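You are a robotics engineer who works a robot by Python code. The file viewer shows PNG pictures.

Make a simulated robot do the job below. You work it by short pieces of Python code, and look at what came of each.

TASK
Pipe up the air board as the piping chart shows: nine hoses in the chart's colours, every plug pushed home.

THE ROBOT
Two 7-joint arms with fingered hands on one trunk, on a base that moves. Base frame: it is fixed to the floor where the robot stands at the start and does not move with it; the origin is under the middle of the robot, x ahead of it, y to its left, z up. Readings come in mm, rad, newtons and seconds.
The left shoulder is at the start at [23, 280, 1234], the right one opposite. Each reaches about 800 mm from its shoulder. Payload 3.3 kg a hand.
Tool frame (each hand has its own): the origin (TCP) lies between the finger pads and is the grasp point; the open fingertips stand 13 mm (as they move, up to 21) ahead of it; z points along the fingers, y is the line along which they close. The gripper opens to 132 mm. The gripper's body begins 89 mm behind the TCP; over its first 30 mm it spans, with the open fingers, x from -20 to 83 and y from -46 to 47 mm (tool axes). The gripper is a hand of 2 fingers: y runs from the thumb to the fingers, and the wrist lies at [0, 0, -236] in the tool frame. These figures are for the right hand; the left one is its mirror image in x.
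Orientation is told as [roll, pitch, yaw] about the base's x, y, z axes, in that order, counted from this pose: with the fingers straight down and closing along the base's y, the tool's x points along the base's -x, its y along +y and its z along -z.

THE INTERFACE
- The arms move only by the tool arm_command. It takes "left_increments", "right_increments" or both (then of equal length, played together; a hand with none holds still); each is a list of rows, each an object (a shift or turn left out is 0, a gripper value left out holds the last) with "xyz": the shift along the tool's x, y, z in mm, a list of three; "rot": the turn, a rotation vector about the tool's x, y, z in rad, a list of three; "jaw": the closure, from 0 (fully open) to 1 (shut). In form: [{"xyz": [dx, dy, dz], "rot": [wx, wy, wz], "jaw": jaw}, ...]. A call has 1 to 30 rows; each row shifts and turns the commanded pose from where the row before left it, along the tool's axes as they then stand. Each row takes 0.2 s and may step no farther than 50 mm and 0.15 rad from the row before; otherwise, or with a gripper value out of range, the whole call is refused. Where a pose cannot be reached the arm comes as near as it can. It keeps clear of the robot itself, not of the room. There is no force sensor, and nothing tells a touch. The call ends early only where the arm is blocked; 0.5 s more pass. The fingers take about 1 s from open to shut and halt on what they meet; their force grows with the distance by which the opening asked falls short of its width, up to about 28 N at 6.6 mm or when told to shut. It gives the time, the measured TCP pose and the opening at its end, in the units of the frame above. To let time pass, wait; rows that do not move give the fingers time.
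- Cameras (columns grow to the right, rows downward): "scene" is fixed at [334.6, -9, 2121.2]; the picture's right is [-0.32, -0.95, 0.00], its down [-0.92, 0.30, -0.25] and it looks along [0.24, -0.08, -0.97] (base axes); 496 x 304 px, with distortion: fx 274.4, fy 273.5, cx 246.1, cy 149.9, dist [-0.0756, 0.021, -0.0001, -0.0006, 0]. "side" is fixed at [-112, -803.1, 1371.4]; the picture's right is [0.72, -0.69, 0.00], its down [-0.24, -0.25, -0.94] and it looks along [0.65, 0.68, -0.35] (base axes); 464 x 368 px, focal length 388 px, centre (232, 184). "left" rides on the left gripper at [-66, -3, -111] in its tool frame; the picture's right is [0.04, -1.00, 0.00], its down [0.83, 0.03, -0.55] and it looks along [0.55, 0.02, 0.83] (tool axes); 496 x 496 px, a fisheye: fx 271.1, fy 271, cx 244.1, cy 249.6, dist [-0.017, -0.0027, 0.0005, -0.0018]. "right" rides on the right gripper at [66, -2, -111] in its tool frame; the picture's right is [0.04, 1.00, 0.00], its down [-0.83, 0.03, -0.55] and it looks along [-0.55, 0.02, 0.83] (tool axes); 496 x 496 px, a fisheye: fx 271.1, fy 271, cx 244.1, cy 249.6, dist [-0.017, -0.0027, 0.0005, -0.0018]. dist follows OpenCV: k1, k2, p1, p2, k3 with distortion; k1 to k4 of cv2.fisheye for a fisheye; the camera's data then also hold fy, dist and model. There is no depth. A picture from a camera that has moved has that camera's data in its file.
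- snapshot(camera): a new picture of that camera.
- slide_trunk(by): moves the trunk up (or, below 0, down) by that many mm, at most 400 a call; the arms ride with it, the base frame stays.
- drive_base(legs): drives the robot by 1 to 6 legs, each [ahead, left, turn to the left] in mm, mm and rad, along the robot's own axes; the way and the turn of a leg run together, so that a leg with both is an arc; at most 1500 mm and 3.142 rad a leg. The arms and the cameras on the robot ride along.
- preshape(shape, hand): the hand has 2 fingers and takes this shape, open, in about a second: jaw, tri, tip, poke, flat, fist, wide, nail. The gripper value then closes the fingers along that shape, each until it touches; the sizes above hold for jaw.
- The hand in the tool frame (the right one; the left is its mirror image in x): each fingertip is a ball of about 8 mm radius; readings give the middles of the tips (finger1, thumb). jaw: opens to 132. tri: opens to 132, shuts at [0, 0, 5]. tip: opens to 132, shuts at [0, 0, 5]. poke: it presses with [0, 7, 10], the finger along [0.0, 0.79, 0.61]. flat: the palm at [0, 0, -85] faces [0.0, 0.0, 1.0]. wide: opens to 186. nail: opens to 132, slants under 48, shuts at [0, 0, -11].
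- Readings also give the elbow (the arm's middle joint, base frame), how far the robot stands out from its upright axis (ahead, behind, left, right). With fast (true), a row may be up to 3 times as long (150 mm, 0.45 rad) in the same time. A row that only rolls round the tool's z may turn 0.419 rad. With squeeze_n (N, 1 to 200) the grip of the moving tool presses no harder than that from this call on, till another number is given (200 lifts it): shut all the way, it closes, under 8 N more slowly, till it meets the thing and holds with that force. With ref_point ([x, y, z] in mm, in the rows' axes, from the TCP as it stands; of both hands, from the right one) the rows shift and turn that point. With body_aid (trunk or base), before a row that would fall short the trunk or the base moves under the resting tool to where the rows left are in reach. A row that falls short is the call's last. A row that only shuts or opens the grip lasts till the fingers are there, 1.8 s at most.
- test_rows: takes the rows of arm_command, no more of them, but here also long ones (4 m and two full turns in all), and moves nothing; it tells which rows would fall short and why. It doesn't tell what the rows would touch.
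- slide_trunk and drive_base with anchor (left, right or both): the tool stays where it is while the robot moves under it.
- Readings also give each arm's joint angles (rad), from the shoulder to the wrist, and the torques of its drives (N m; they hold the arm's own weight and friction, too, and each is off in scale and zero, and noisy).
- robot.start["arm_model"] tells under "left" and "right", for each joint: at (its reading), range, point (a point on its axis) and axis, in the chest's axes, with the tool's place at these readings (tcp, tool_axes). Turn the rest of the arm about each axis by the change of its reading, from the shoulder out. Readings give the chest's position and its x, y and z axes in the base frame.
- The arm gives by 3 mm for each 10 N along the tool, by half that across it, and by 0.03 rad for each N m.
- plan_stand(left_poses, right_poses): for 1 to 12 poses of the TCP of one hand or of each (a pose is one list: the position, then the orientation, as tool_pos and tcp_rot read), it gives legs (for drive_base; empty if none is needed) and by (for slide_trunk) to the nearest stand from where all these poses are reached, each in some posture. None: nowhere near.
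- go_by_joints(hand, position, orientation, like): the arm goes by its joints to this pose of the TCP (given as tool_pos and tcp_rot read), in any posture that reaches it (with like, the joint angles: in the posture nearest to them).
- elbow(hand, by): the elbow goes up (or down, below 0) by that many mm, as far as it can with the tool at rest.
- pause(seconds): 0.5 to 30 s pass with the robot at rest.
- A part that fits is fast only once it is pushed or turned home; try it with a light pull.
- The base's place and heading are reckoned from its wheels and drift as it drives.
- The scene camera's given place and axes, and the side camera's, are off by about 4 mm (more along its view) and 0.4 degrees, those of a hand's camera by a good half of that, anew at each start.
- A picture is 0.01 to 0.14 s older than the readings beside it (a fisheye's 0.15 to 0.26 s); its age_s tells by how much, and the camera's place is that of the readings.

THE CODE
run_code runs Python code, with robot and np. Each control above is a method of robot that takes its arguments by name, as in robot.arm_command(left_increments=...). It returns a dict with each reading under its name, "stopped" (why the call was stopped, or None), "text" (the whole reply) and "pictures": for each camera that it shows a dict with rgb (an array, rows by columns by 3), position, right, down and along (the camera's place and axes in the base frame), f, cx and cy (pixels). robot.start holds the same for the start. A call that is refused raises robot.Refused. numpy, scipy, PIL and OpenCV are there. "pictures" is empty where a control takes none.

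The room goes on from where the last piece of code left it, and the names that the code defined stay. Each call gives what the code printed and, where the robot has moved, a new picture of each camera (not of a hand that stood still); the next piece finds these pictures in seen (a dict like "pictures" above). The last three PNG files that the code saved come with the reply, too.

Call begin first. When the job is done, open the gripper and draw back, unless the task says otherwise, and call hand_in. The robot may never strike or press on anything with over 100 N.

Request:
begin()

```text
The code runs in /workdir/runs/start0.
time_s: 0.0
left_tool_pos: [266.6, 97.1, 1280.5]
left_tcp_rot: [0.001, 0.001, -0.001]
left_gripper_width: 132.0
left_shape: jaw
left_fingertips: [[0.1, 73.5, 5.2], [-0.3, -75.8, 4.9]]
left_joint angles: [2.946, 0.01, -2.056, 1.536, -1.283, 1.37, -1.773]
left_joint torques: [5.81, 4.23, 0.9, -4.58, 0.02, -0.01, 0.04]
left_elbow: [100.1, 259.7, 1515.5]
right_tool_pos: [257.6, -119.0, 1274.6]
right_tcp_rot: [0.003, 0.0, 0.002]
right_gripper_width: 131.9
right_shape: jaw
right_fingertips: [[0.0, 74.1, 4.6], [0.4, -73.8, 5.8]]
right_joint angles: [2.883, 0.113, -1.918, 1.614, -1.461, 1.271, 1.321]
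right_joint torques: [8.69, 4.91, 1.13, -3.06, -0.18, -0.02, 0.0]
right_elbow: [113.6, -285.5, 1511.5]
trunk travel left (down, up): [-515.0, 246.0]
robot x, y, heading: [0.5, 2.8, 0.004]
stands out: [358.0, 280.0, 343.0, 347.0]
chest position: [6.4, 0.4, 1233.9]
chest axes: [[0.9998, 0.0, -0.0188], [0.0, 1.0, 0.0002], [0.0188, -0.0002, 0.9998]]
at 0 s; pictures: scene, right, left, side
```

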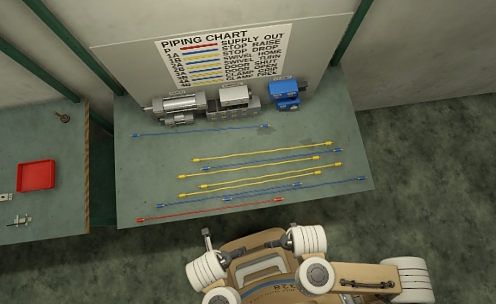

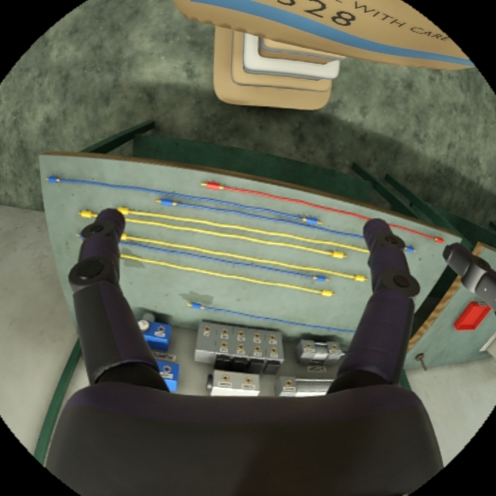

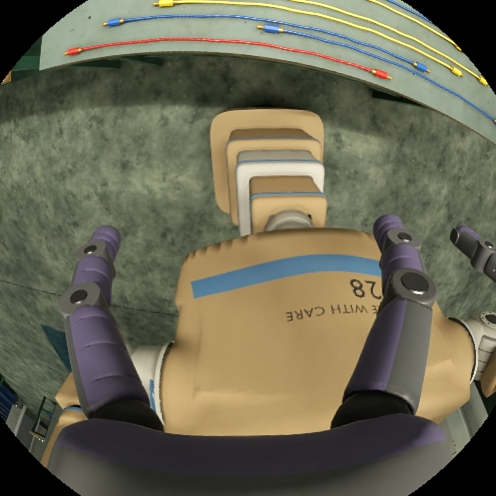

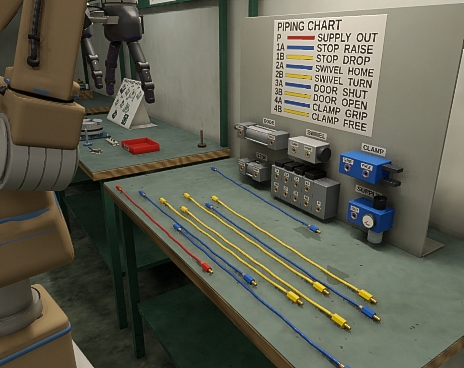

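```python
from PIL import Image
import cv2, json
st=robot.start
print(st.keys())
for k,v in st['pictures'].items():
    print(k,{a:(b if a!='rgb' else b.shape) for a,b in v.items()})
print(json.dumps(st['arm_model'],default=str))
def up(rgb,name,box=None,s=3):
    im=Image.fromarray(np.asarray(rgb).astype(np.uint8))
    if box: im=im.crop(box)
    im=im.resize((int(im.width*s),int(im.height*s)),Image.LANCZOS); im.save(name)
up(st['pictures']['side']['rgb'],'side.png',(200,0,464,270),4)
up(st['pictures']['scene']['rgb'],'scene.png',(90,0,400,260),4)
up(st['pictures']['right']['rgb'],'right.png',(30,130,470,420),3)
```

```text
dict_keys(['stopped', 'text', 'time_s', 'left_tool_pos', 'left_tcp_rot', 'left_gripper_width', 'left_shape', 'left_fingertips', 'left_joint angles', 'left_joint torques', 'left_elbow', 'right_tool_pos', 'right_tcp_rot', 'right_gripper_width', 'right_shape', 'right_fingertips', 'right_joint angles', 'right_joint torques', 'right_elbow', 'trunk travel left (down, up)', 'robot x, y, heading', 'stands out', 'chest position', 'chest axes', 'pictures', 'arm_model'])
scene {'position': array([ 334.6,   -9. , 2121.2]), 'right': array([-0.3154, -0.949 ,  0.    ]), 'down': array([-0.9177,  0.305 , -0.2545]), 'along': array([ 0.2415, -0.0803, -0.9671]), 'f': 274.4, 'cx': 246.1, 'cy': 149.9, 'fy': 273.5, 'dist': array([-0.0756,  0.021 , -0.0001, -0.0006,  0.    ]), 'model': 'radial', 'age_s': 0.1, 'rgb': (304, 496, 3)}
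right {'position': array([ 190.7, -122.4, 1386.3]), 'right': array([-4.120e-02,  9.991e-01,  8.000e-04]), 'down': array([0.8325, 0.0339, 0.5531]), 'along': array([ 0.5526,  0.0235, -0.8331]), 'f': 271.1, 'cx': 244.1, 'cy': 249.6, 'fy': 271.0, 'dist': array([-0.017 , -0.0027,  0.0005, -0.0018]), 'model': 'fisheye', 'age_s': 0.218, 'rgb': (496, 496, 3)}
left {'position': array([ 333.2,   95.1, 1391.5]), 'right': array([-3.990e-02, -9.992e-01,  6.000e-04]), 'down': array([-0.8326,  0.0337,  0.553 ]), 'along': array([-0.5525,  0.0216, -0.8332]), 'f': 271.1, 'cx': 244.1, 'cy': 249.6, 'fy': 271.0, 'dist': array([-0.017 , -0.0027,  0.0005, -0.0018]), 'model': 'fisheye', 'age_s': 0.211, 'rgb': (496, 496, 3)}
side {'position': array([-112. , -803.1, 1371.4]), 'right': array([ 0.7244, -0.6894,  0.    ]), 'down': array([-0.2393, -0.2515, -0.9378]), 'along': array([ 0.6465,  0.6794, -0.3472]), 'f': 388.5, 'cx': 232.0, 'cy': 184.0, 'age_s': 0.105, 'rgb': (368, 464, 3)}
{"left": {"at": [2.94542, 0.00995, -2.05617, 1.53641, -1.28369, 1.36921, -1.77273], "range": [[-1.15192, 2.96706], [-0.40143, 2.56563], [-2.56563, 2.56563], [0.03491, 2.51327], [-1.46608, 1.46608], [-2.00713, 2.00713], [-3.00197, 3.00197]], "point": [[17.3, 214.4, 0.9], [17.3, 280.4, 0.9], [34.1, 281.3, 86.6], [86.4, 258.3, 284.3], [183.6, 84.5, 302.8], [251.8, 98.4, 289.9], [252.9, 98.4, 234.9]], "axis": [[0.0, -1.0, 0.0002], [-0.9813, 0.0, 0.1927], [-0.1927, -0.0101, -0.9812], [0.8671, 0.4664, -0.1751], [-0.1768, -0.0405, -0.9834], [-0.2011, 0.9796, -0.0042], [-0.0197, 0.0002, 0.9998]], "slides": [false, false, false, false, false, false, false], "tcp": [256.5, 98.4, 53.6], "tool_axes": [[-0.9998, -0.0007, -0.0197], [-0.0007, 1.0, -0.0002], [0.0197, -0.0002, -0.9998]]}, "right": {"at": [2.88398, 0.11345, -1.91881, 1.61356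, -1.46119, 1.2713, 1.32191], "range": [[-1.15192, 2.96706], [-0.40143, 2.56563], [-2.56563, 2.56563], [0.03491, 2.51327], [-1.46608, 1.46608], [-2.00713, 2.00713], [-3.00197, 3.00197]], "point": [[17.3, -214.0, 0.9], [17.3, -280.0, 1.0], [39.2, -289.9, 84.9], [100.5, -286.5, 281.4], [176.5, -102.8, 303.7], [242.5, -119.4, 284.2], [243.6, -119.4, 229.2]], "axis": [[0.0, -1.0, 0.0002], [0.9675, 0.0, -0.2527], [0.2511, -0.113, 0.9613], [-0.8998, 0.3389, 0.2748], [0.2661, -0.073, 0.9612], [0.2454, 0.9694, 0.0057], [0.0207, 0.0006, -0.9998]], "slides": [false, false, false, false, false, false, false], "tcp": [247.4, -119.3, 47.9], "tool_axes": [[-0.9998, -0.0009, -0.0207], [-0.0009, 1.0, 0.0006], [0.0207, 0.0006, -0.9998]]}}
at 0 s; pictures: side.png, scene.png, right.png
```

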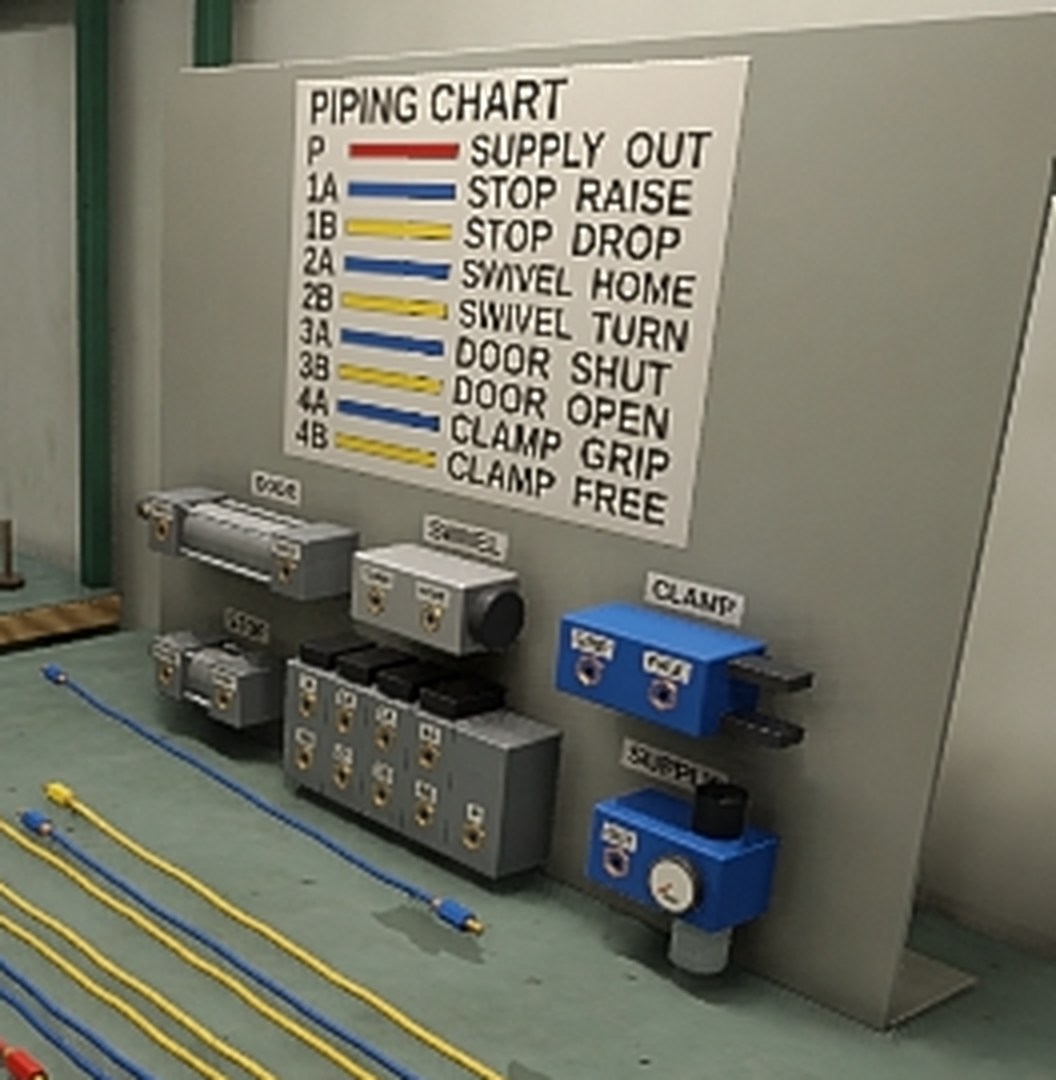

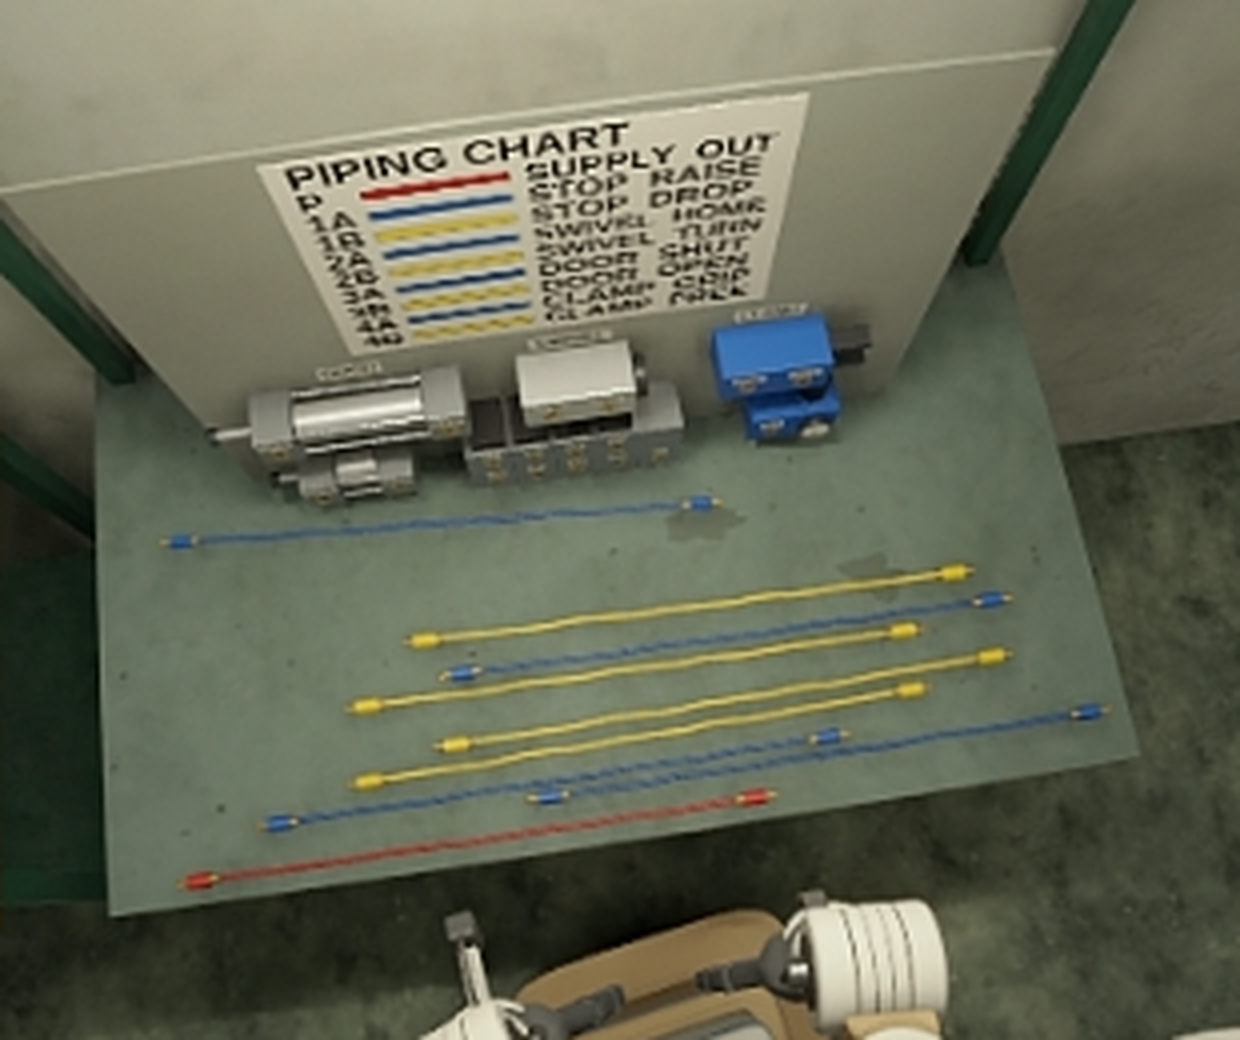

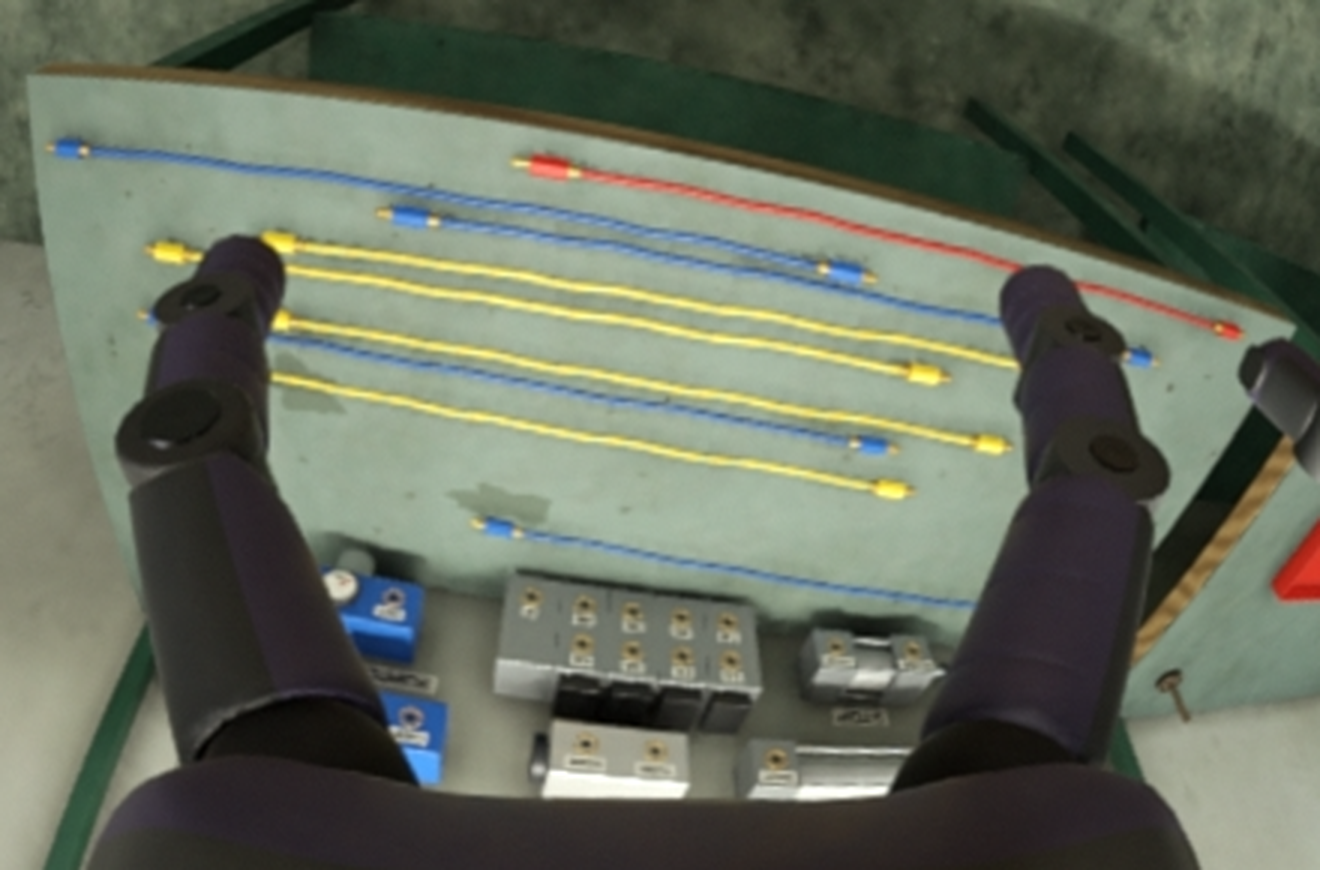

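```python
from scipy.spatial.transform import Rotation as Rot
from scipy.optimize import least_squares
np.set_printoptions(precision=3,suppress=True,linewidth=160)
def camR(c): return np.array([c['right'],c['down'],c['along']],float).T
def Kd(c):
    return np.array([[c['f'],0,c['cx']],[0,c.get('fy',c['f']),c['cy']],[0,0,1.]])
def ray(c,uv):
    p=np.array(uv,float).reshape(-1,1,2)
    m=c.get('model')
    if m=='fisheye':
        x=(p[:,0,0]-c['cx'])/c['f']; y=(p[:,0,1]-c['cy'])/c['fy']
        td=np.hypot(x,y); th=td.copy(); k=c['dist']
        for i in range(20):
            th=td/(1+k[0]*th**2+k[1]*th**4+k[2]*th**6+k[3]*th**8)
        s=np.sin(th)/np.maximum(td,1e-9)
        d=np.stack([x*s,y*s,np.cos(th)],1)
    else:
        n=cv2.undistortPoints(p,Kd(c),np.array(c.get('dist',np.zeros(5)),float))[:,0]
        d=np.c_[n,np.ones(len(n))]; d/=np.linalg.norm(d,axis=1)[:,None]
    d=d@camR(c).T
    return d[0] if np.ndim(uv)==1 else d
def proj(c,P):
    Q=(np.atleast_2d(np.array(P,float))-c['position'])@camR(c)
    if c.get('model')=='fisheye':
        r=np.hypot(Q[:,0],Q[:,1]); th=np.arctan2(r,Q[:,2]); k=c['dist']
        td=th*(1+k[0]*th**2+k[1]*th**4+k[2]*th**6+k[3]*th**8)
        s=td/np.maximum(r,1e-9)
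        o=np.c_[c['cx']+c['f']*Q[:,0]*s,c['cy']+c['fy']*Q[:,1]*s]
    else:
        o=cv2.projectPoints(Q,np.zeros(3),np.zeros(3),Kd(c),np.array(c.get('dist',np.zeros(5)),float))[0][:,0]
    return o[0] if np.ndim(P)==1 else o
def tri(obs):
    A=np.zeros((3,3));b=np.zeros(3)
    for c,uv in obs:
        d=ray(c,uv);M=np.eye(3)-np.outer(d,d);A+=M;b+=M@c['position']
    P=np.linalg.solve(A,b)
    return P,[float(np.linalg.norm(proj(c,P)-np.array(uv))) for c,uv in obs]
def onz(c,uv,z):
    d=ray(c,uv);return c['position']+d*(z-c['position'][2])/d[2]
S0=st['pictures']
sc=lambda u,v:(S0['scene'],(90+u/4-.5,v/4-.5))
sd=lambda u,v:(S0['side'],(200+u/4-.5,v/4-.5))
rt=lambda u,v:(S0['right'],(30+u/3-.5,130+v/3-.5))
print('blue far R',tri([sc(700,503),sd(456,915),rt(498,528)]))
print('blue far L',tri([sc(180,542),sd(53,675)]))
print('yel L',tri([sc(425,640),sd(58,795),rt(891,489)]))
print('red R',tri([sc(752,797),(S0['side'],(206,267)),rt(548,167),(S0['left'],(380,73))]))
print('red L',tri([sc(200,880),(S0['side'],(120,188)),rt(1227,330),(S0['left'],(73,51))]))
print('P',tri([sc(661,456),sd(472,835),rt(531,598)]))
print('lowleft',tri([sc(493,472),sd(304,755),rt(729,623)]))
print('upleft',tri([sd(308,703),rt(731,662)]))
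print('out',tri([sd(616,861),rt(393,598)]))
print('grip',tri([sd(588,670),rt(411,718)]))
print('sw1',tri([sd(375,599),rt(656,750)]))
print('sw2',tri([sd(431,617),rt(586,744)]))
print('door R',tri([sd(286,568),rt(776,759)]))
print('stop R',tri([sd(224,700),rt(836,648)]))
print('stop L',tri([sd(165,671),rt(912,651)]))
for u,v in [(110,915),(1138,757),(95,380),(1000,260),(893,388),(205,425)]:
    print(onz(*sc(u,v),760))
```

```text
blue far R (array([ 739.727, -238.153,  861.731]), [0.1584660717494322, 2.747283850633072, 2.484594234295132])
blue far L (array([892.624, 374.813, 868.337]), [0.7881570647705031, 0.9416084605549042])
yel L (array([678.807, 124.256, 863.276]), [0.4405322727511787, 2.3193010247942114, 2.8429415259176505])
red R (array([ 388.883, -178.84 ,  861.978]), [0.9550553305863797, 2.7408644892006673, 2.7951204554877522, 1.66366197561823])
red L (array([494.139, 442.23 , 860.824]), [1.0329584354382229, 3.549061163007241, 3.53045586227575, 1.6294236471994343])
P (array([ 800.074, -207.179,  895.422]), [0.12417903555995163, 2.657505570161296, 2.5205272821108387])
lowleft (array([842.113, -10.443, 891.459]), [0.5648302455106262, 2.5330348122295856, 3.5236909961155347])
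upleft (array([835.379, -15.126, 942.08 ]), [2.6529278061055845, 3.018632371142324])
out (array([ 782.332, -334.284,  922.35 ]), [2.743390776622219, 2.545515210898656])
grip (array([ 791.013, -294.336, 1046.5  ]), [2.7229711373355867, 2.698290807912671])
sw1 (array([ 823.837,  -87.877, 1047.19 ]), [2.9920242252172504, 3.408213961222963])
sw2 (array([ 815.36 , -147.325, 1047.112]), [2.917801484299914, 3.218175049548898])
door R (array([ 841.207,   18.781, 1049.02 ]), [2.9577742456201896, 3.5104077442113346])
stop R (array([853.829,  97.027, 913.303]), [2.2708758057943035, 2.6388280948467093])
stop L (array([859.702, 179.637, 919.15 ]), [2.536664359182625, 3.0127861991684814])
[497.183 598.692 760.   ]
[ 278.999 -668.964  760.   ]
[1207.787  474.783  760.   ]
[ 985.056 -785.28   760.   ]
[ 846.428 -562.073  760.   ]
[1090.607  341.969  760.   ]
at 0 s; pictures: none, as the robot has not moved
```

```python
for u,v in [(110,915),(1138,757),(95,380),(1000,260),(893,388),(205,425)]:
    print(onz(*sc(u,v),853))
up(S0['left']['rgb'],'left.png',(100,0,450,330),3)
up(S0['right']['rgb'],'right.png',(100,0,450,230),3)
up(S0['side']['rgb'],'side.png',(0,0,330,368),3)
```

```text
[486.075 557.173 853.   ]
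[ 282.798 -623.874  853.   ]
[1148.129  441.73   853.   ]
[ 940.616 -732.243  853.   ]
[ 811.459 -524.286  853.   ]
[1038.955  317.99   853.   ]
at 0 s; pictures: left.png, right.png, side.png
```

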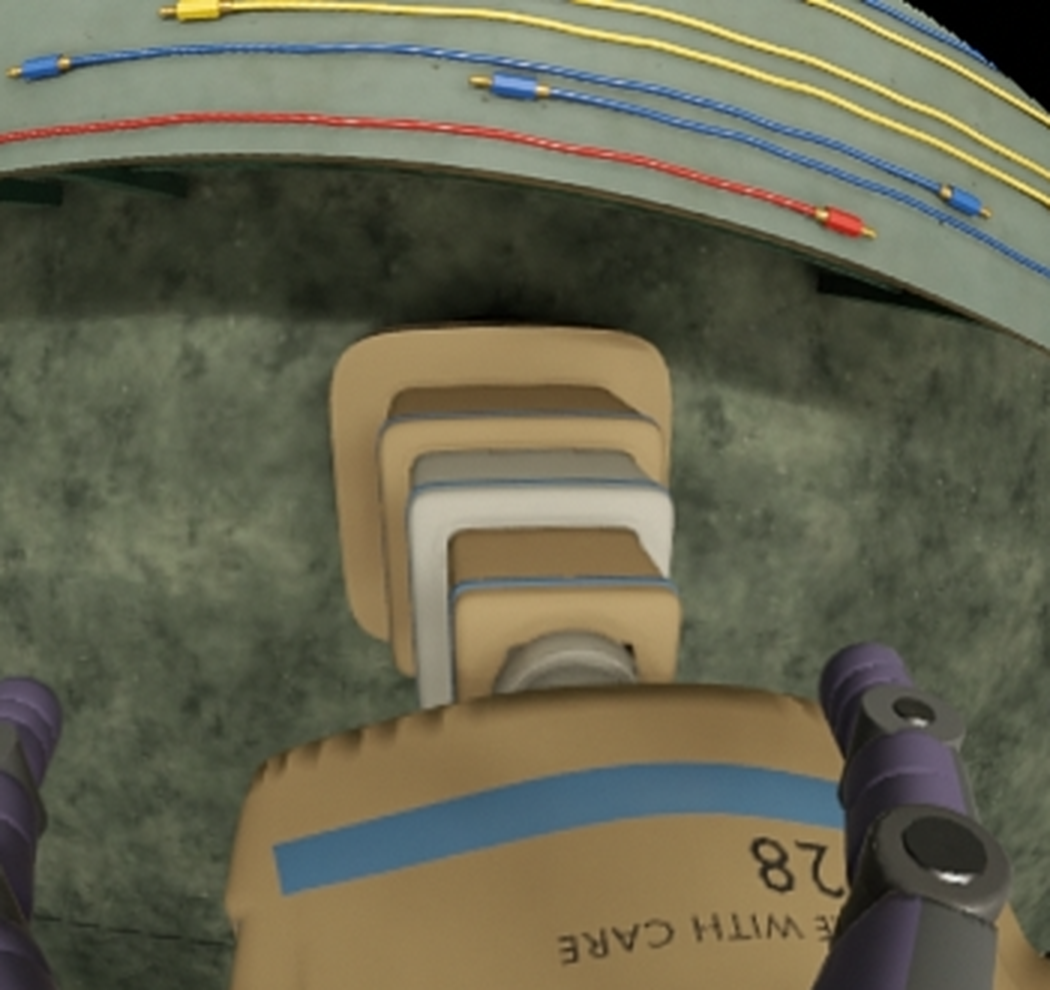

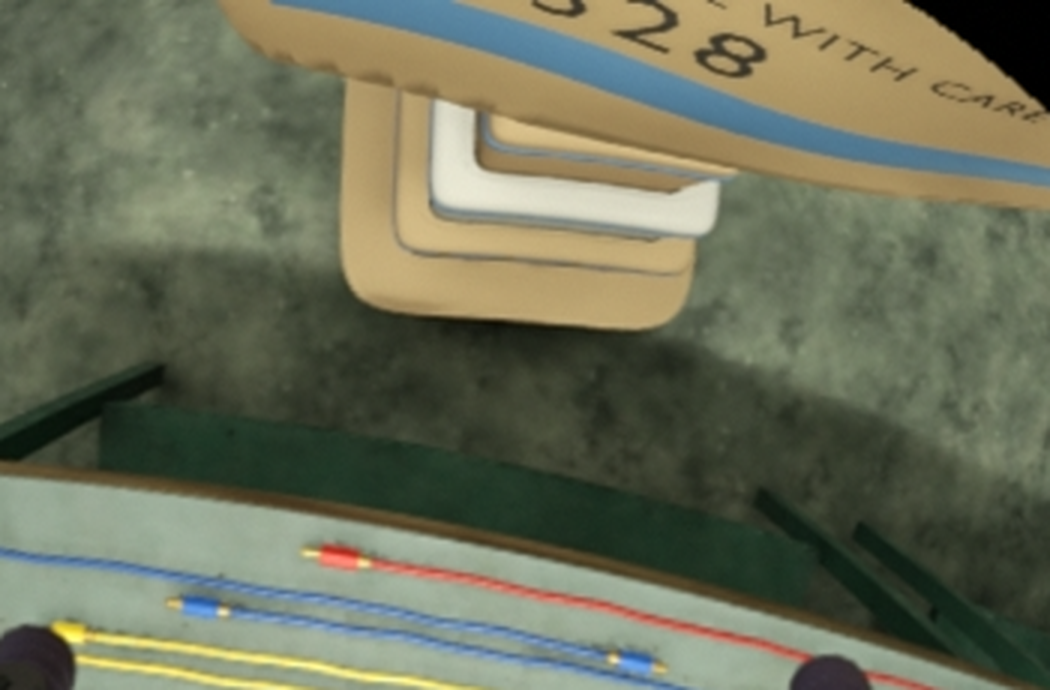

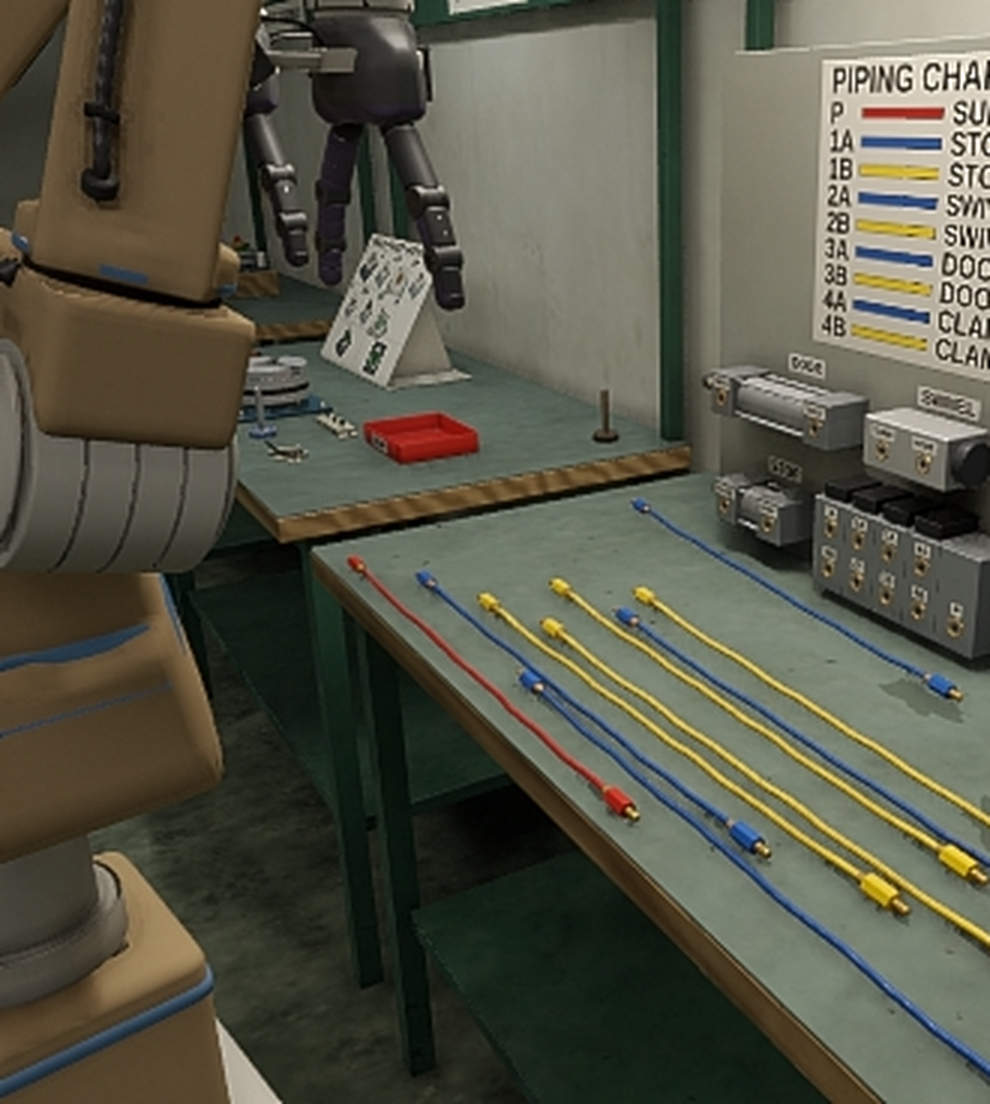

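```python
L=lambda u,v:(S0['left'],(100+u/3-.5,v/3-.5)); R_=lambda u,v:(S0['right'],(100+u/3-.5,v/3-.5)); SD=lambda u,v:(S0['side'],(u/3-.5,v/3-.5))
print('base FL',tri([L(348,345),R_(675,315)]),'FR',tri([L(655,345),R_(358,300)]))
print('col1 FL',tri([L(386,425),R_(688,268)]),'FR',tri([L(655,420),R_(403,246)]))
print('col2 FL',tri([L(415,492),R_(712,232)]),'FR',tri([L(667,490),R_(436,207)]))
print('col3 FR',tri([L(674,588),R_(487,143),SD(205,975)]))
print('leg L foot',tri([R_(765,492),SD(425,1070)]), 'leg R',onz(*R_(160,372),0))
print('shelf L',tri([R_(812,548),SD(415,912)]))
print('table FL',tri([SD(312,548),sc(110,915)]))
AM=st['arm_model']
R0=np.diag([-1.,1,-1])
def rpy2R(rpy): return Rot.from_euler('xyz',rpy).as_matrix()@R0
def R2rpy(R): return Rot.from_matrix(R@R0.T).as_euler('xyz')
def fk_chest(h,q,full=False):
    m=AM[h];R=np.eye(3);t=np.zeros(3);pts=[];axs=[]
    for i in range(7):
        a=np.array(m['axis'][i]);a=a/np.linalg.norm(a);p=np.array(m['point'][i])
        pts.append(R@p+t);axs.append(R@a)
        Ri=Rot.from_rotvec(a*(q[i]-m['at'][i])).as_matrix()
        t=R@(p-Ri@p)+t;R=R@Ri
    P=R@np.array(m['tcp'])+t;T=R@np.array(m['tool_axes']).T
    return (P,T,np.array(pts),np.array(axs)) if full else (P,T)
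for h in ['left','right']:
    P,T,pts,axs=fk_chest(h,np.zeros(7),True);print(h,P,T,pts,axs,sep='\n')
```

```text
base FL (array([225.123, 229.242, 168.641]), [2.729908513342867, 2.6094720536957894]) FR (array([ 230.133, -229.524,  168.871]), [0.3632084387878458, 0.4064722754439819])
col1 FL (array([154.78 , 159.494, 449.718]), [1.6803961613093805, 1.6200616943565505]) FR (array([ 158.599, -158.852,  441.469]), [1.0088523005331973, 1.101813546478353])
col2 FL (array([122.604, 123.114, 636.059]), [1.6542668857226908, 1.6033054812696792]) FR (array([ 125.799, -123.245,  636.73 ]), [0.4072186972492773, 0.45675577561680614])
col3 FR (array([ 93.092, -87.845, 812.066]), [1.290254372172477, 1.9274328691749307, 0.9479095322349936])
leg L foot (array([521.865, 476.774,  38.863]), [2.778051143963702, 3.658921915796585]) leg R [ 349.065 -585.8      0.   ]
shelf L (array([514.324, 429.18 , 355.267]), [2.0429241526905626, 2.3335331404512507])
table FL (array([490.045, 550.973, 861.712]), [1.524742658521763, 1.2731260430370983])
left
[  19.2    280.245 -795.398]
[[-0.     1.     0.002]
 [ 1.     0.    -0.   ]
 [-0.     0.002 -1.   ]]
[[  17.3    214.4      0.9  ]
 [  17.303  280.4      0.874]
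 [  17.529  280.396  -86.462]
 [  46.321  280.343 -290.228]
 [  18.428  280.307 -488.264]
 [  18.653  280.338 -559.051]
 [  18.758  280.317 -614.062]]
[[ 0.    -1.     0.   ]
 [ 1.    -0.     0.002]
 [-0.002  0.     1.   ]
 [ 0.    -1.     0.   ]
 [ 1.     0.     0.002]
 [ 0.    -1.     0.   ]
 [-0.002  0.     1.   ]]
right
[  19.069 -280.189 -795.542]
[[ 0.     1.     0.002]
 [ 1.    -0.    -0.   ]
 [-0.     0.002 -1.   ]]
[[  17.3   -214.       0.9  ]
 [  17.322 -280.       0.829]
 [  17.521 -280.054  -86.445]
 [  46.261 -280.1   -290.297]
 [  18.424 -280.151 -488.398]
 [  18.539 -280.155 -559.192]
 [  18.687 -280.12  -614.203]]
[[ 0.    -1.     0.   ]
 [-1.     0.    -0.002]
 [ 0.002 -0.    -1.   ]
 [-0.    -1.     0.   ]
 [-1.     0.    -0.002]
 [-0.    -1.     0.   ]
 [ 0.002 -0.    -1.   ]]
at 0 s; pictures: none, as the robot has not moved
```

```python
import time
def rv(a,t):
    K=np.array([[0,-a[2],a[1]],[a[2],0,-a[0]],[-a[1],a[0],0]]);return np.eye(3)+np.sin(t)*K+(1-np.cos(t))*K@K
_AM={h:(np.array(AM[h]['axis'])/np.linalg.norm(AM[h]['axis'],axis=1)[:,None],np.array(AM[h]['point']),np.array(AM[h]['at']),np.array(AM[h]['tcp']),np.array(AM[h]['tool_axes']).T,np.array(AM[h]['range'])) for h in AM}
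def fkc(h,q):
    A,Pn,at,tcp,T0,rg=_AM[h];R=np.eye(3);t=np.zeros(3);pts=np.zeros((7,3));axs=np.zeros((7,3))
    for i in range(7):
        pts[i]=R@Pn[i]+t;axs[i]=R@A[i]
        Ri=rv(A[i],q[i]-at[i]);t=R@(Pn[i]-Ri@Pn[i])+t;R=R@Ri
    return R@tcp+t,R@T0,pts,axs
def logR(R):
    w=np.array([R[2,1]-R[1,2],R[0,2]-R[2,0],R[1,0]-R[0,1]])/2;s=np.linalg.norm(w);c=(np.trace(R)-1)/2
    if s<1e-6: return w if c>0 else Rot.from_matrix(R).as_rotvec()
    return w/s*np.arctan2(s,c)
def ikc(h,P,T,q0,it=60,center=0.0):
    rg=_AM[h][5];q=np.array(q0,float);mid=rg.mean(1);hw=(rg[:,1]-rg[:,0])/2
    for k in range(it):
        p,R,pts,axs=fkc(h,q)
        e=np.r_[(P-p)/300,logR(T@R.T)]
        if np.linalg.norm(e)<1e-4 and (center==0 or k>it-10): break
        J=np.r_[np.cross(axs,p-pts).T/300,axs.T]
        Ji=J.T@np.linalg.inv(J@J.T+1e-3*np.eye(6))
        dq=Ji@e
        if center and k<it-10:
            g=-((q-mid)/hw)**5/hw
            dq+=center*(np.eye(7)-np.linalg.pinv(J)@J)@g
        dq*=min(1,0.4/np.abs(dq).max())
        q=np.clip(q+dq,rg[:,0],rg[:,1])
    p,R,pts,axs=fkc(h,q)
    err=np.linalg.norm(np.r_[(P-p),300*logR(T@R.T)])
    return q,err,np.min(np.minimum(q-rg[:,0],rg[:,1]-q)),pts
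def Rz(a): return rv([0,0,1.],a)
def Ry(a): return rv([0,1.,0],a)
def Rx(a): return rv([1.,0,0],a)
def toolR(h,yaw,tilt,cam='below',roll=0):
    # plug points along yaw; fingers lean forward by tilt
    flip=(h=='left')==(cam=='below')
    return Rz(yaw)@Rx(roll)@Ry(-tilt)@(Rz(np.pi) if flip else np.eye(3))@R0
rng=np.random.default_rng(0)
def sols(h,P,T,n=10):
    rg=_AM[h][5];out=[]
    for i in range(n):
        q,e,m,pts=ikc(h,P,T,rng.uniform(rg[:,0],rg[:,1]),center=0.5)
        if e<2: out.append((m,q,pts[3]))
    out.sort(key=lambda x:-x[0]);return out
def show(h,P,T,n=10,k=2):
    s=sols(h,np.array(P,float),T,n);last=[]
    for m,q,el in s:
        if any(np.abs(q-l).max()<0.5 for l in last): continue
        last.append(q);print('   ',h,P,'m%.2f'%m,q.round(2),el.round(0))
        if len(last)>=k: break
    if not s: print('   ',h,P,'none')
t0=time.time()
for tilt,cam in [(.55,'below'),(.8,'top')]:
    print(tilt,cam)
    for P in [(590,-250,-320),(590,0,-320),(590,-250,-170)]:
        show('right',P,toolR('right',0,tilt,cam))
    for P in [(530,-150,-350),(400,-500,-350),(220,-200,-350)]:
        show('right',P,toolR('right',-np.pi/2,tilt,cam))
print(time.time()-t0)
```

```text
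0.55 below
    right (590, -250, -320) m0.52 [ 0.75  0.11 -0.08  1.28 -0.91 -1.41 -0.61] [ 236. -311. -191.]
    right (590, -250, -320) m0.46 [ 1.49  0.48 -1.67  1.25 -1.   -0.4   0.69] [ 288. -388.  -23.]
    right (590, 0, -320) m0.10 [ 1.13 -0.3  -0.77  0.61 -0.55 -1.17 -0.26] [ 272. -176.  -97.]
    right (590, -250, -170) m0.35 [ 1.98  0.43 -1.95  1.33 -1.11 -0.02  0.92] [ 275. -376.  101.]
    right (590, -250, -170) m0.13 [ 0.94 -0.08  0.08  1.47 -0.37 -1.87 -1.26] [ 269. -258. -147.]
    right (530, -150, -350) none
    right (400, -500, -350) m0.13 [ 1.74  0.62 -2.33  1.47 -1.34 -0.16  2.42] [ 266. -433.   25.]
    right (400, -500, -350) m0.00 [ 0.45  0.61 -0.41  1.64  0.38 -2.01 -0.21] [ 147. -437. -209.]
    right (220, -200, -350) m0.09 [ 1.83 -0.31 -2.23  2.07 -1.24  0.25 -2.5 ] [ 283. -170.   55.]
0.8 top
    right (590, -250, -320) m0.60 [ 1.49  0.59 -1.87  1.54 -0.67 -0.67 -2.4 ] [ 273. -420.  -27.]
    right (590, -250, -320) m0.55 [ 0.48  0.15 -0.22  1.58 -0.21 -1.23  2.02] [ 175. -317. -243.]
    right (590, 0, -320) m0.21 [ 1.33 -0.2  -1.58  0.84 -0.85 -0.83 -2.42] [ 289. -196.  -66.]
    right (590, 0, -320) m0.17 [ 0.83 -0.23 -0.95  1.01  0.3  -1.2   2.25] [ 234. -191. -175.]
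    right (590, -250, -170) m0.44 [ 2.04  0.52 -2.12  1.68 -0.88 -0.35 -2.03] [ 259. -405.  109.]
    right (590, -250, -170) m0.33 [ 0.73 -0.01 -0.06  1.74 -0.15 -1.67  1.77] [ 233. -275. -197.]
    right (530, -150, -350) none
    right (400, -500, -350) none
    right (220, -200, -350) none
6.205838441848755
at 0 s; pictures: none, as the robot has not moved
```

```python
BA=-0.170; RB=Rz(BA)   # board frame -> base
S={'r':st}
def toB(c):
    d=dict(c)
    for k in ['position','right','down','along']: d[k]=RB.T@np.array(c[k],float)
    return d
def upd(r):
    n=dict(S['r']);n.update({k:v for k,v in r.items() if k!='pictures'});S['r']=n
    if r.get('stopped'): print('STOPPED:',r['stopped'])
    return r
def pose(h,r=None):
    r=r or S['r'];return RB.T@np.array(r[h+'_tool_pos'],float),RB.T@rpy2R(r[h+'_tcp_rot'])
def chest():
    r=S['r'];return RB.T@np.array(r['chest position']),RB.T@np.array(r['chest axes']).T
def basepose():
    x,y,a=S['r']['robot x, y, heading'];p=RB.T@np.array([x,y,0]);return np.array([p[0],p[1],a-BA])
def Q(h): return np.array(S['r'][h+'_joint angles'])
def status():
    r=S['r'];print('t',r['time_s'],'base',basepose(),'chest',chest()[0],'out',r['stands out'])
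    for h in ['left','right']:
        p,R=pose(h);print(h,p.round(1),'z',R[:,2].round(3),'y',R[:,1].round(3),'w',r[h+'_gripper_width'],'q',Q(h).round(2),'el',(RB.T@np.array(r[h+'_elbow'])).round(0))
r=upd(robot.drive_base(legs=[[0,0,-0.174],[190,45,0]]))
print(r['text']);status()
```

```text
time_s: 3.0
left_tool_pos: [471.6, 59.7, 1281.2]
left_tcp_rot: [0.001, 0.004, -0.175]
left_gripper_width: 132.0
left_shape: jaw
left_fingertips: [[0.1, 73.5, 5.2], [-0.3, -75.8, 4.9]]
left_joint angles: [2.944, 0.009, -2.059, 1.536, -1.283, 1.372, -1.773]
left_joint torques: [6.37, 4.76, 1.24, -4.26, -0.06, -0.06, 0.08]
left_elbow: [333.9, 246.1, 1517.1]
right_tool_pos: [423.5, -154.3, 1273.6]
right_tcp_rot: [0.003, 0.0, -0.176]
right_gripper_width: 131.9
right_shape: jaw
right_fingertips: [[0.0, 74.1, 4.6], [0.4, -73.8, 5.8]]
right_joint angles: [2.883, 0.113, -1.92, 1.613, -1.461, 1.272, 1.319]
right_joint torques: [9.53, 5.31, 1.58, -2.39, -0.27, -0.06, 0.01]
right_elbow: [249.7, -291.3, 1511.3]
trunk travel left (down, up): [-515.0, 246.0]
robot x, y, heading: [191.7, 10.0, -0.178]
stands out: [359.0, 309.0, 343.0, 347.0]
chest position: [197.5, 8.9, 1234.1]
chest axes: [[0.984, -0.1771, -0.0193], [0.1771, 0.9842, 0.0001], [0.019, -0.0035, 0.9998]]
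t 3.0 base [187.245  42.288  -0.008] chest [ 193.147   42.185 1234.1  ] out [359.0, 309.0, 343.0, 347.0]
left [ 454.7  138.6 1281.2] z [-0.004  0.001 -1.   ] y [0.005 1.    0.001] w 132.0 q [ 2.94  0.01 -2.06  1.54 -1.28  1.37 -1.77] el [ 287.  299. 1517.]
right [ 443.5  -80.4 1273.6] z [ 0.     0.003 -1.   ] y [0.006 1.    0.003] w 131.9 q [ 2.88  0.11 -1.92  1.61 -1.46  1.27  1.32] el [ 295. -245. 1511.]
at 3 s; pictures: scene, right, left, side
```

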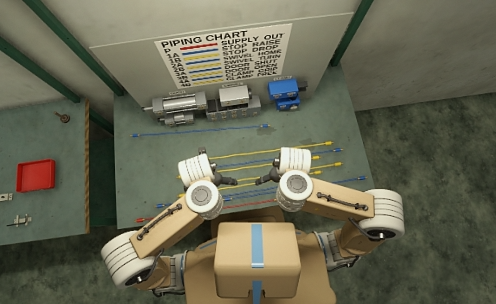

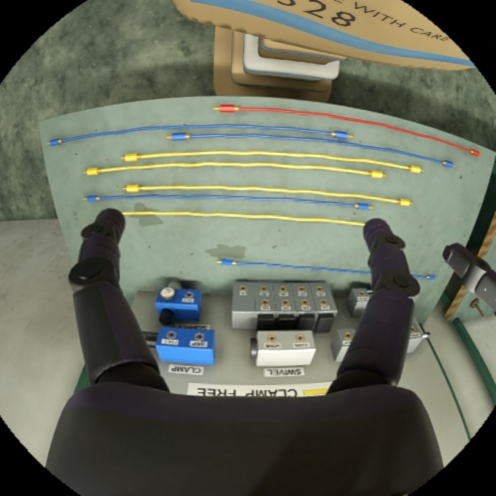

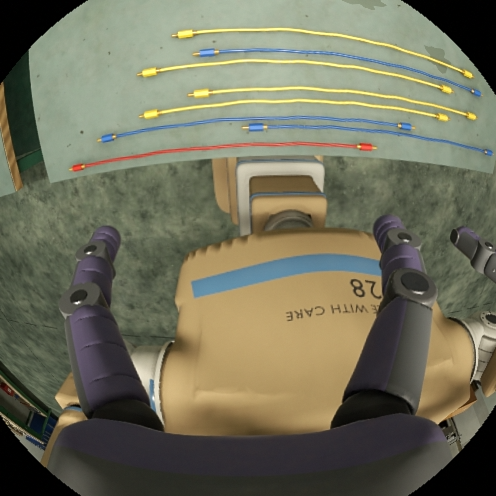

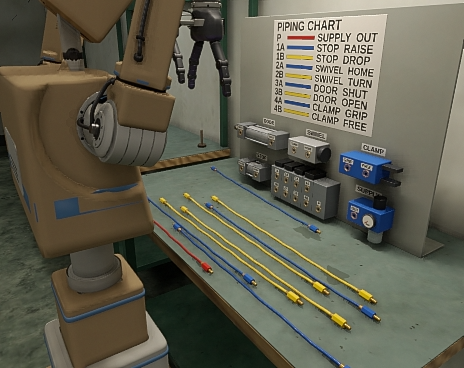

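```python
def mkrows(p0,Ra,p1,Rb,step=35,rstep=0.12,n=None,jaw=None):
    w=logR(Ra.T@Rb)
    if n is None: n=max(1,int(np.ceil(max(np.linalg.norm(p1-p0)/step,np.linalg.norm(w)/rstep))))
    rows=[];R=Ra.copy();d=(np.array(p1,float)-p0)/n;dR=Rot.from_rotvec(w/n).as_matrix()
    for i in range(n):
        row={'xyz':[float(x) for x in R.T@d],'rot':[float(x) for x in w/n]}
        if jaw is not None: row['jaw']=float(jaw)
        rows.append(row);R=R@dR
    return rows
def pathrows(h,wps,step=35,rstep=0.12,jaw=None,start=None):
    p,R=start or pose(h);rows=[]
    for P,T in wps:
        P=p if P is None else np.array(P,float);T=R if T is None else T
        rows+=mkrows(p,R,P,T,step,rstep,jaw=jaw);p,R=P,T
    return rows
def test(h,wps,**k):
    return robot.test_rows(**{h+'_increments':pathrows(h,wps,**k)})
r=test('right',[((680,-180,1100),toolR('right',0,.55))])
print(r)
r=test('left',[((500,300,1250),toolR('left',0,.0,'top')),((600,300,1150),toolR('left',0,.55))],rstep=.3)
print(r['text'])
```

```text
{'stopped': None, 'text': 'every row is in reach\nright fingertips at the last pose, as now bent (base frame): [[652.0, -220.0, 1097.0], [627.0, -366.0, 1098.0]]', 'every row is in reach': '', 'right fingertips at the last pose, as now bent (base frame)': [[652.0, -220.0, 1097.0], [627.0, -366.0, 1098.0]], 'pictures': {}}
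every row is in reach
left fingertips at the last pose, as now bent (base frame): [[630.0, 120.0, 1146.0], [656.0, 267.0, 1146.0]]
at 3 s; pictures: scene, side
```

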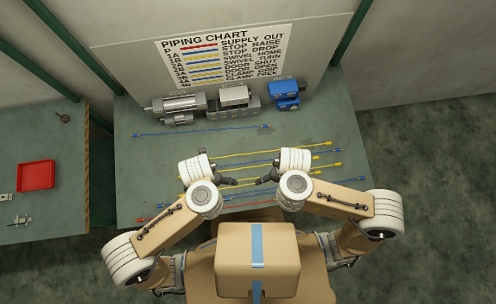

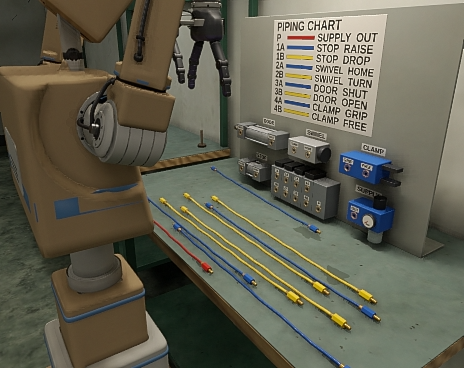

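```python
LAST={}
def run(h,rows,**k):
    for i in range(0,len(rows),30):
        r=upd(robot.arm_command(**{h+'_increments':rows[i:i+30]},**k))
        if r.get('stopped'): print(r['text'][:300]);break
    LAST['r']=r
    return r
def go(h,wps,step=35,rstep=0.12,jaw=None,check=True,**k):
    rows=pathrows(h,wps,step,rstep,jaw)
    if check:
        tr=rows if len(rows)<=30 else pathrows(h,wps,step*2.5,rstep*2.5)
        t=robot.test_rows(**{h+'_increments':tr})
        if 'every row is in reach' not in t['text']:
            raise RuntimeError('test: '+t['text'])
    return run(h,rows,**k)
def snap(cam):
    r=robot.snapshot(camera=cam);c=toB(r['pictures'][cam]);
    if cam in('left','right'):
        c['tp'],c['tR']=pose(cam);c['h']=cam
    c['base']=basepose()
    return c
go('left',[((480,250,1270),toolR('left',np.pi/2,0,'top')),((520,290,1250),toolR('left',0,0))])
go('left',[((690,280,1060),toolR('left',0,.7))])
go('right',[((690,-180,1060),toolR('right',0,.7))])
status()
V=[snap('left'),snap('right')]
up(np.rot90(V[0]['rgb'],2),'l.png',None,2);up(np.rot90(V[1]['rgb'],2),'r.png',None,2)
```

```text
t 14.8 base [186.949  42.237  -0.008] chest [ 194.316   41.879 1232.9  ] out [524.0, 309.0, 477.0, 455.0]
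left [ 690.2  279.3 1060.8] z [ 0.649  0.009 -0.761] y [ 0.005 -1.    -0.007] w 132.0 q [ 2.28  0.52 -2.22  2.09 -1.   -0.32  1.48] el [ 425.  444. 1391.]
right [ 692.4 -177.3 1061.1] z [ 0.643 -0.002 -0.765] y [0.003 1.    0.   ] w 131.9 q [ 2.24  0.45 -2.17  2.04 -1.02 -0.3   1.51] el [ 432. -347. 1386.]
at 15 s; pictures: scene, right, left, side, l.png, r.png
```

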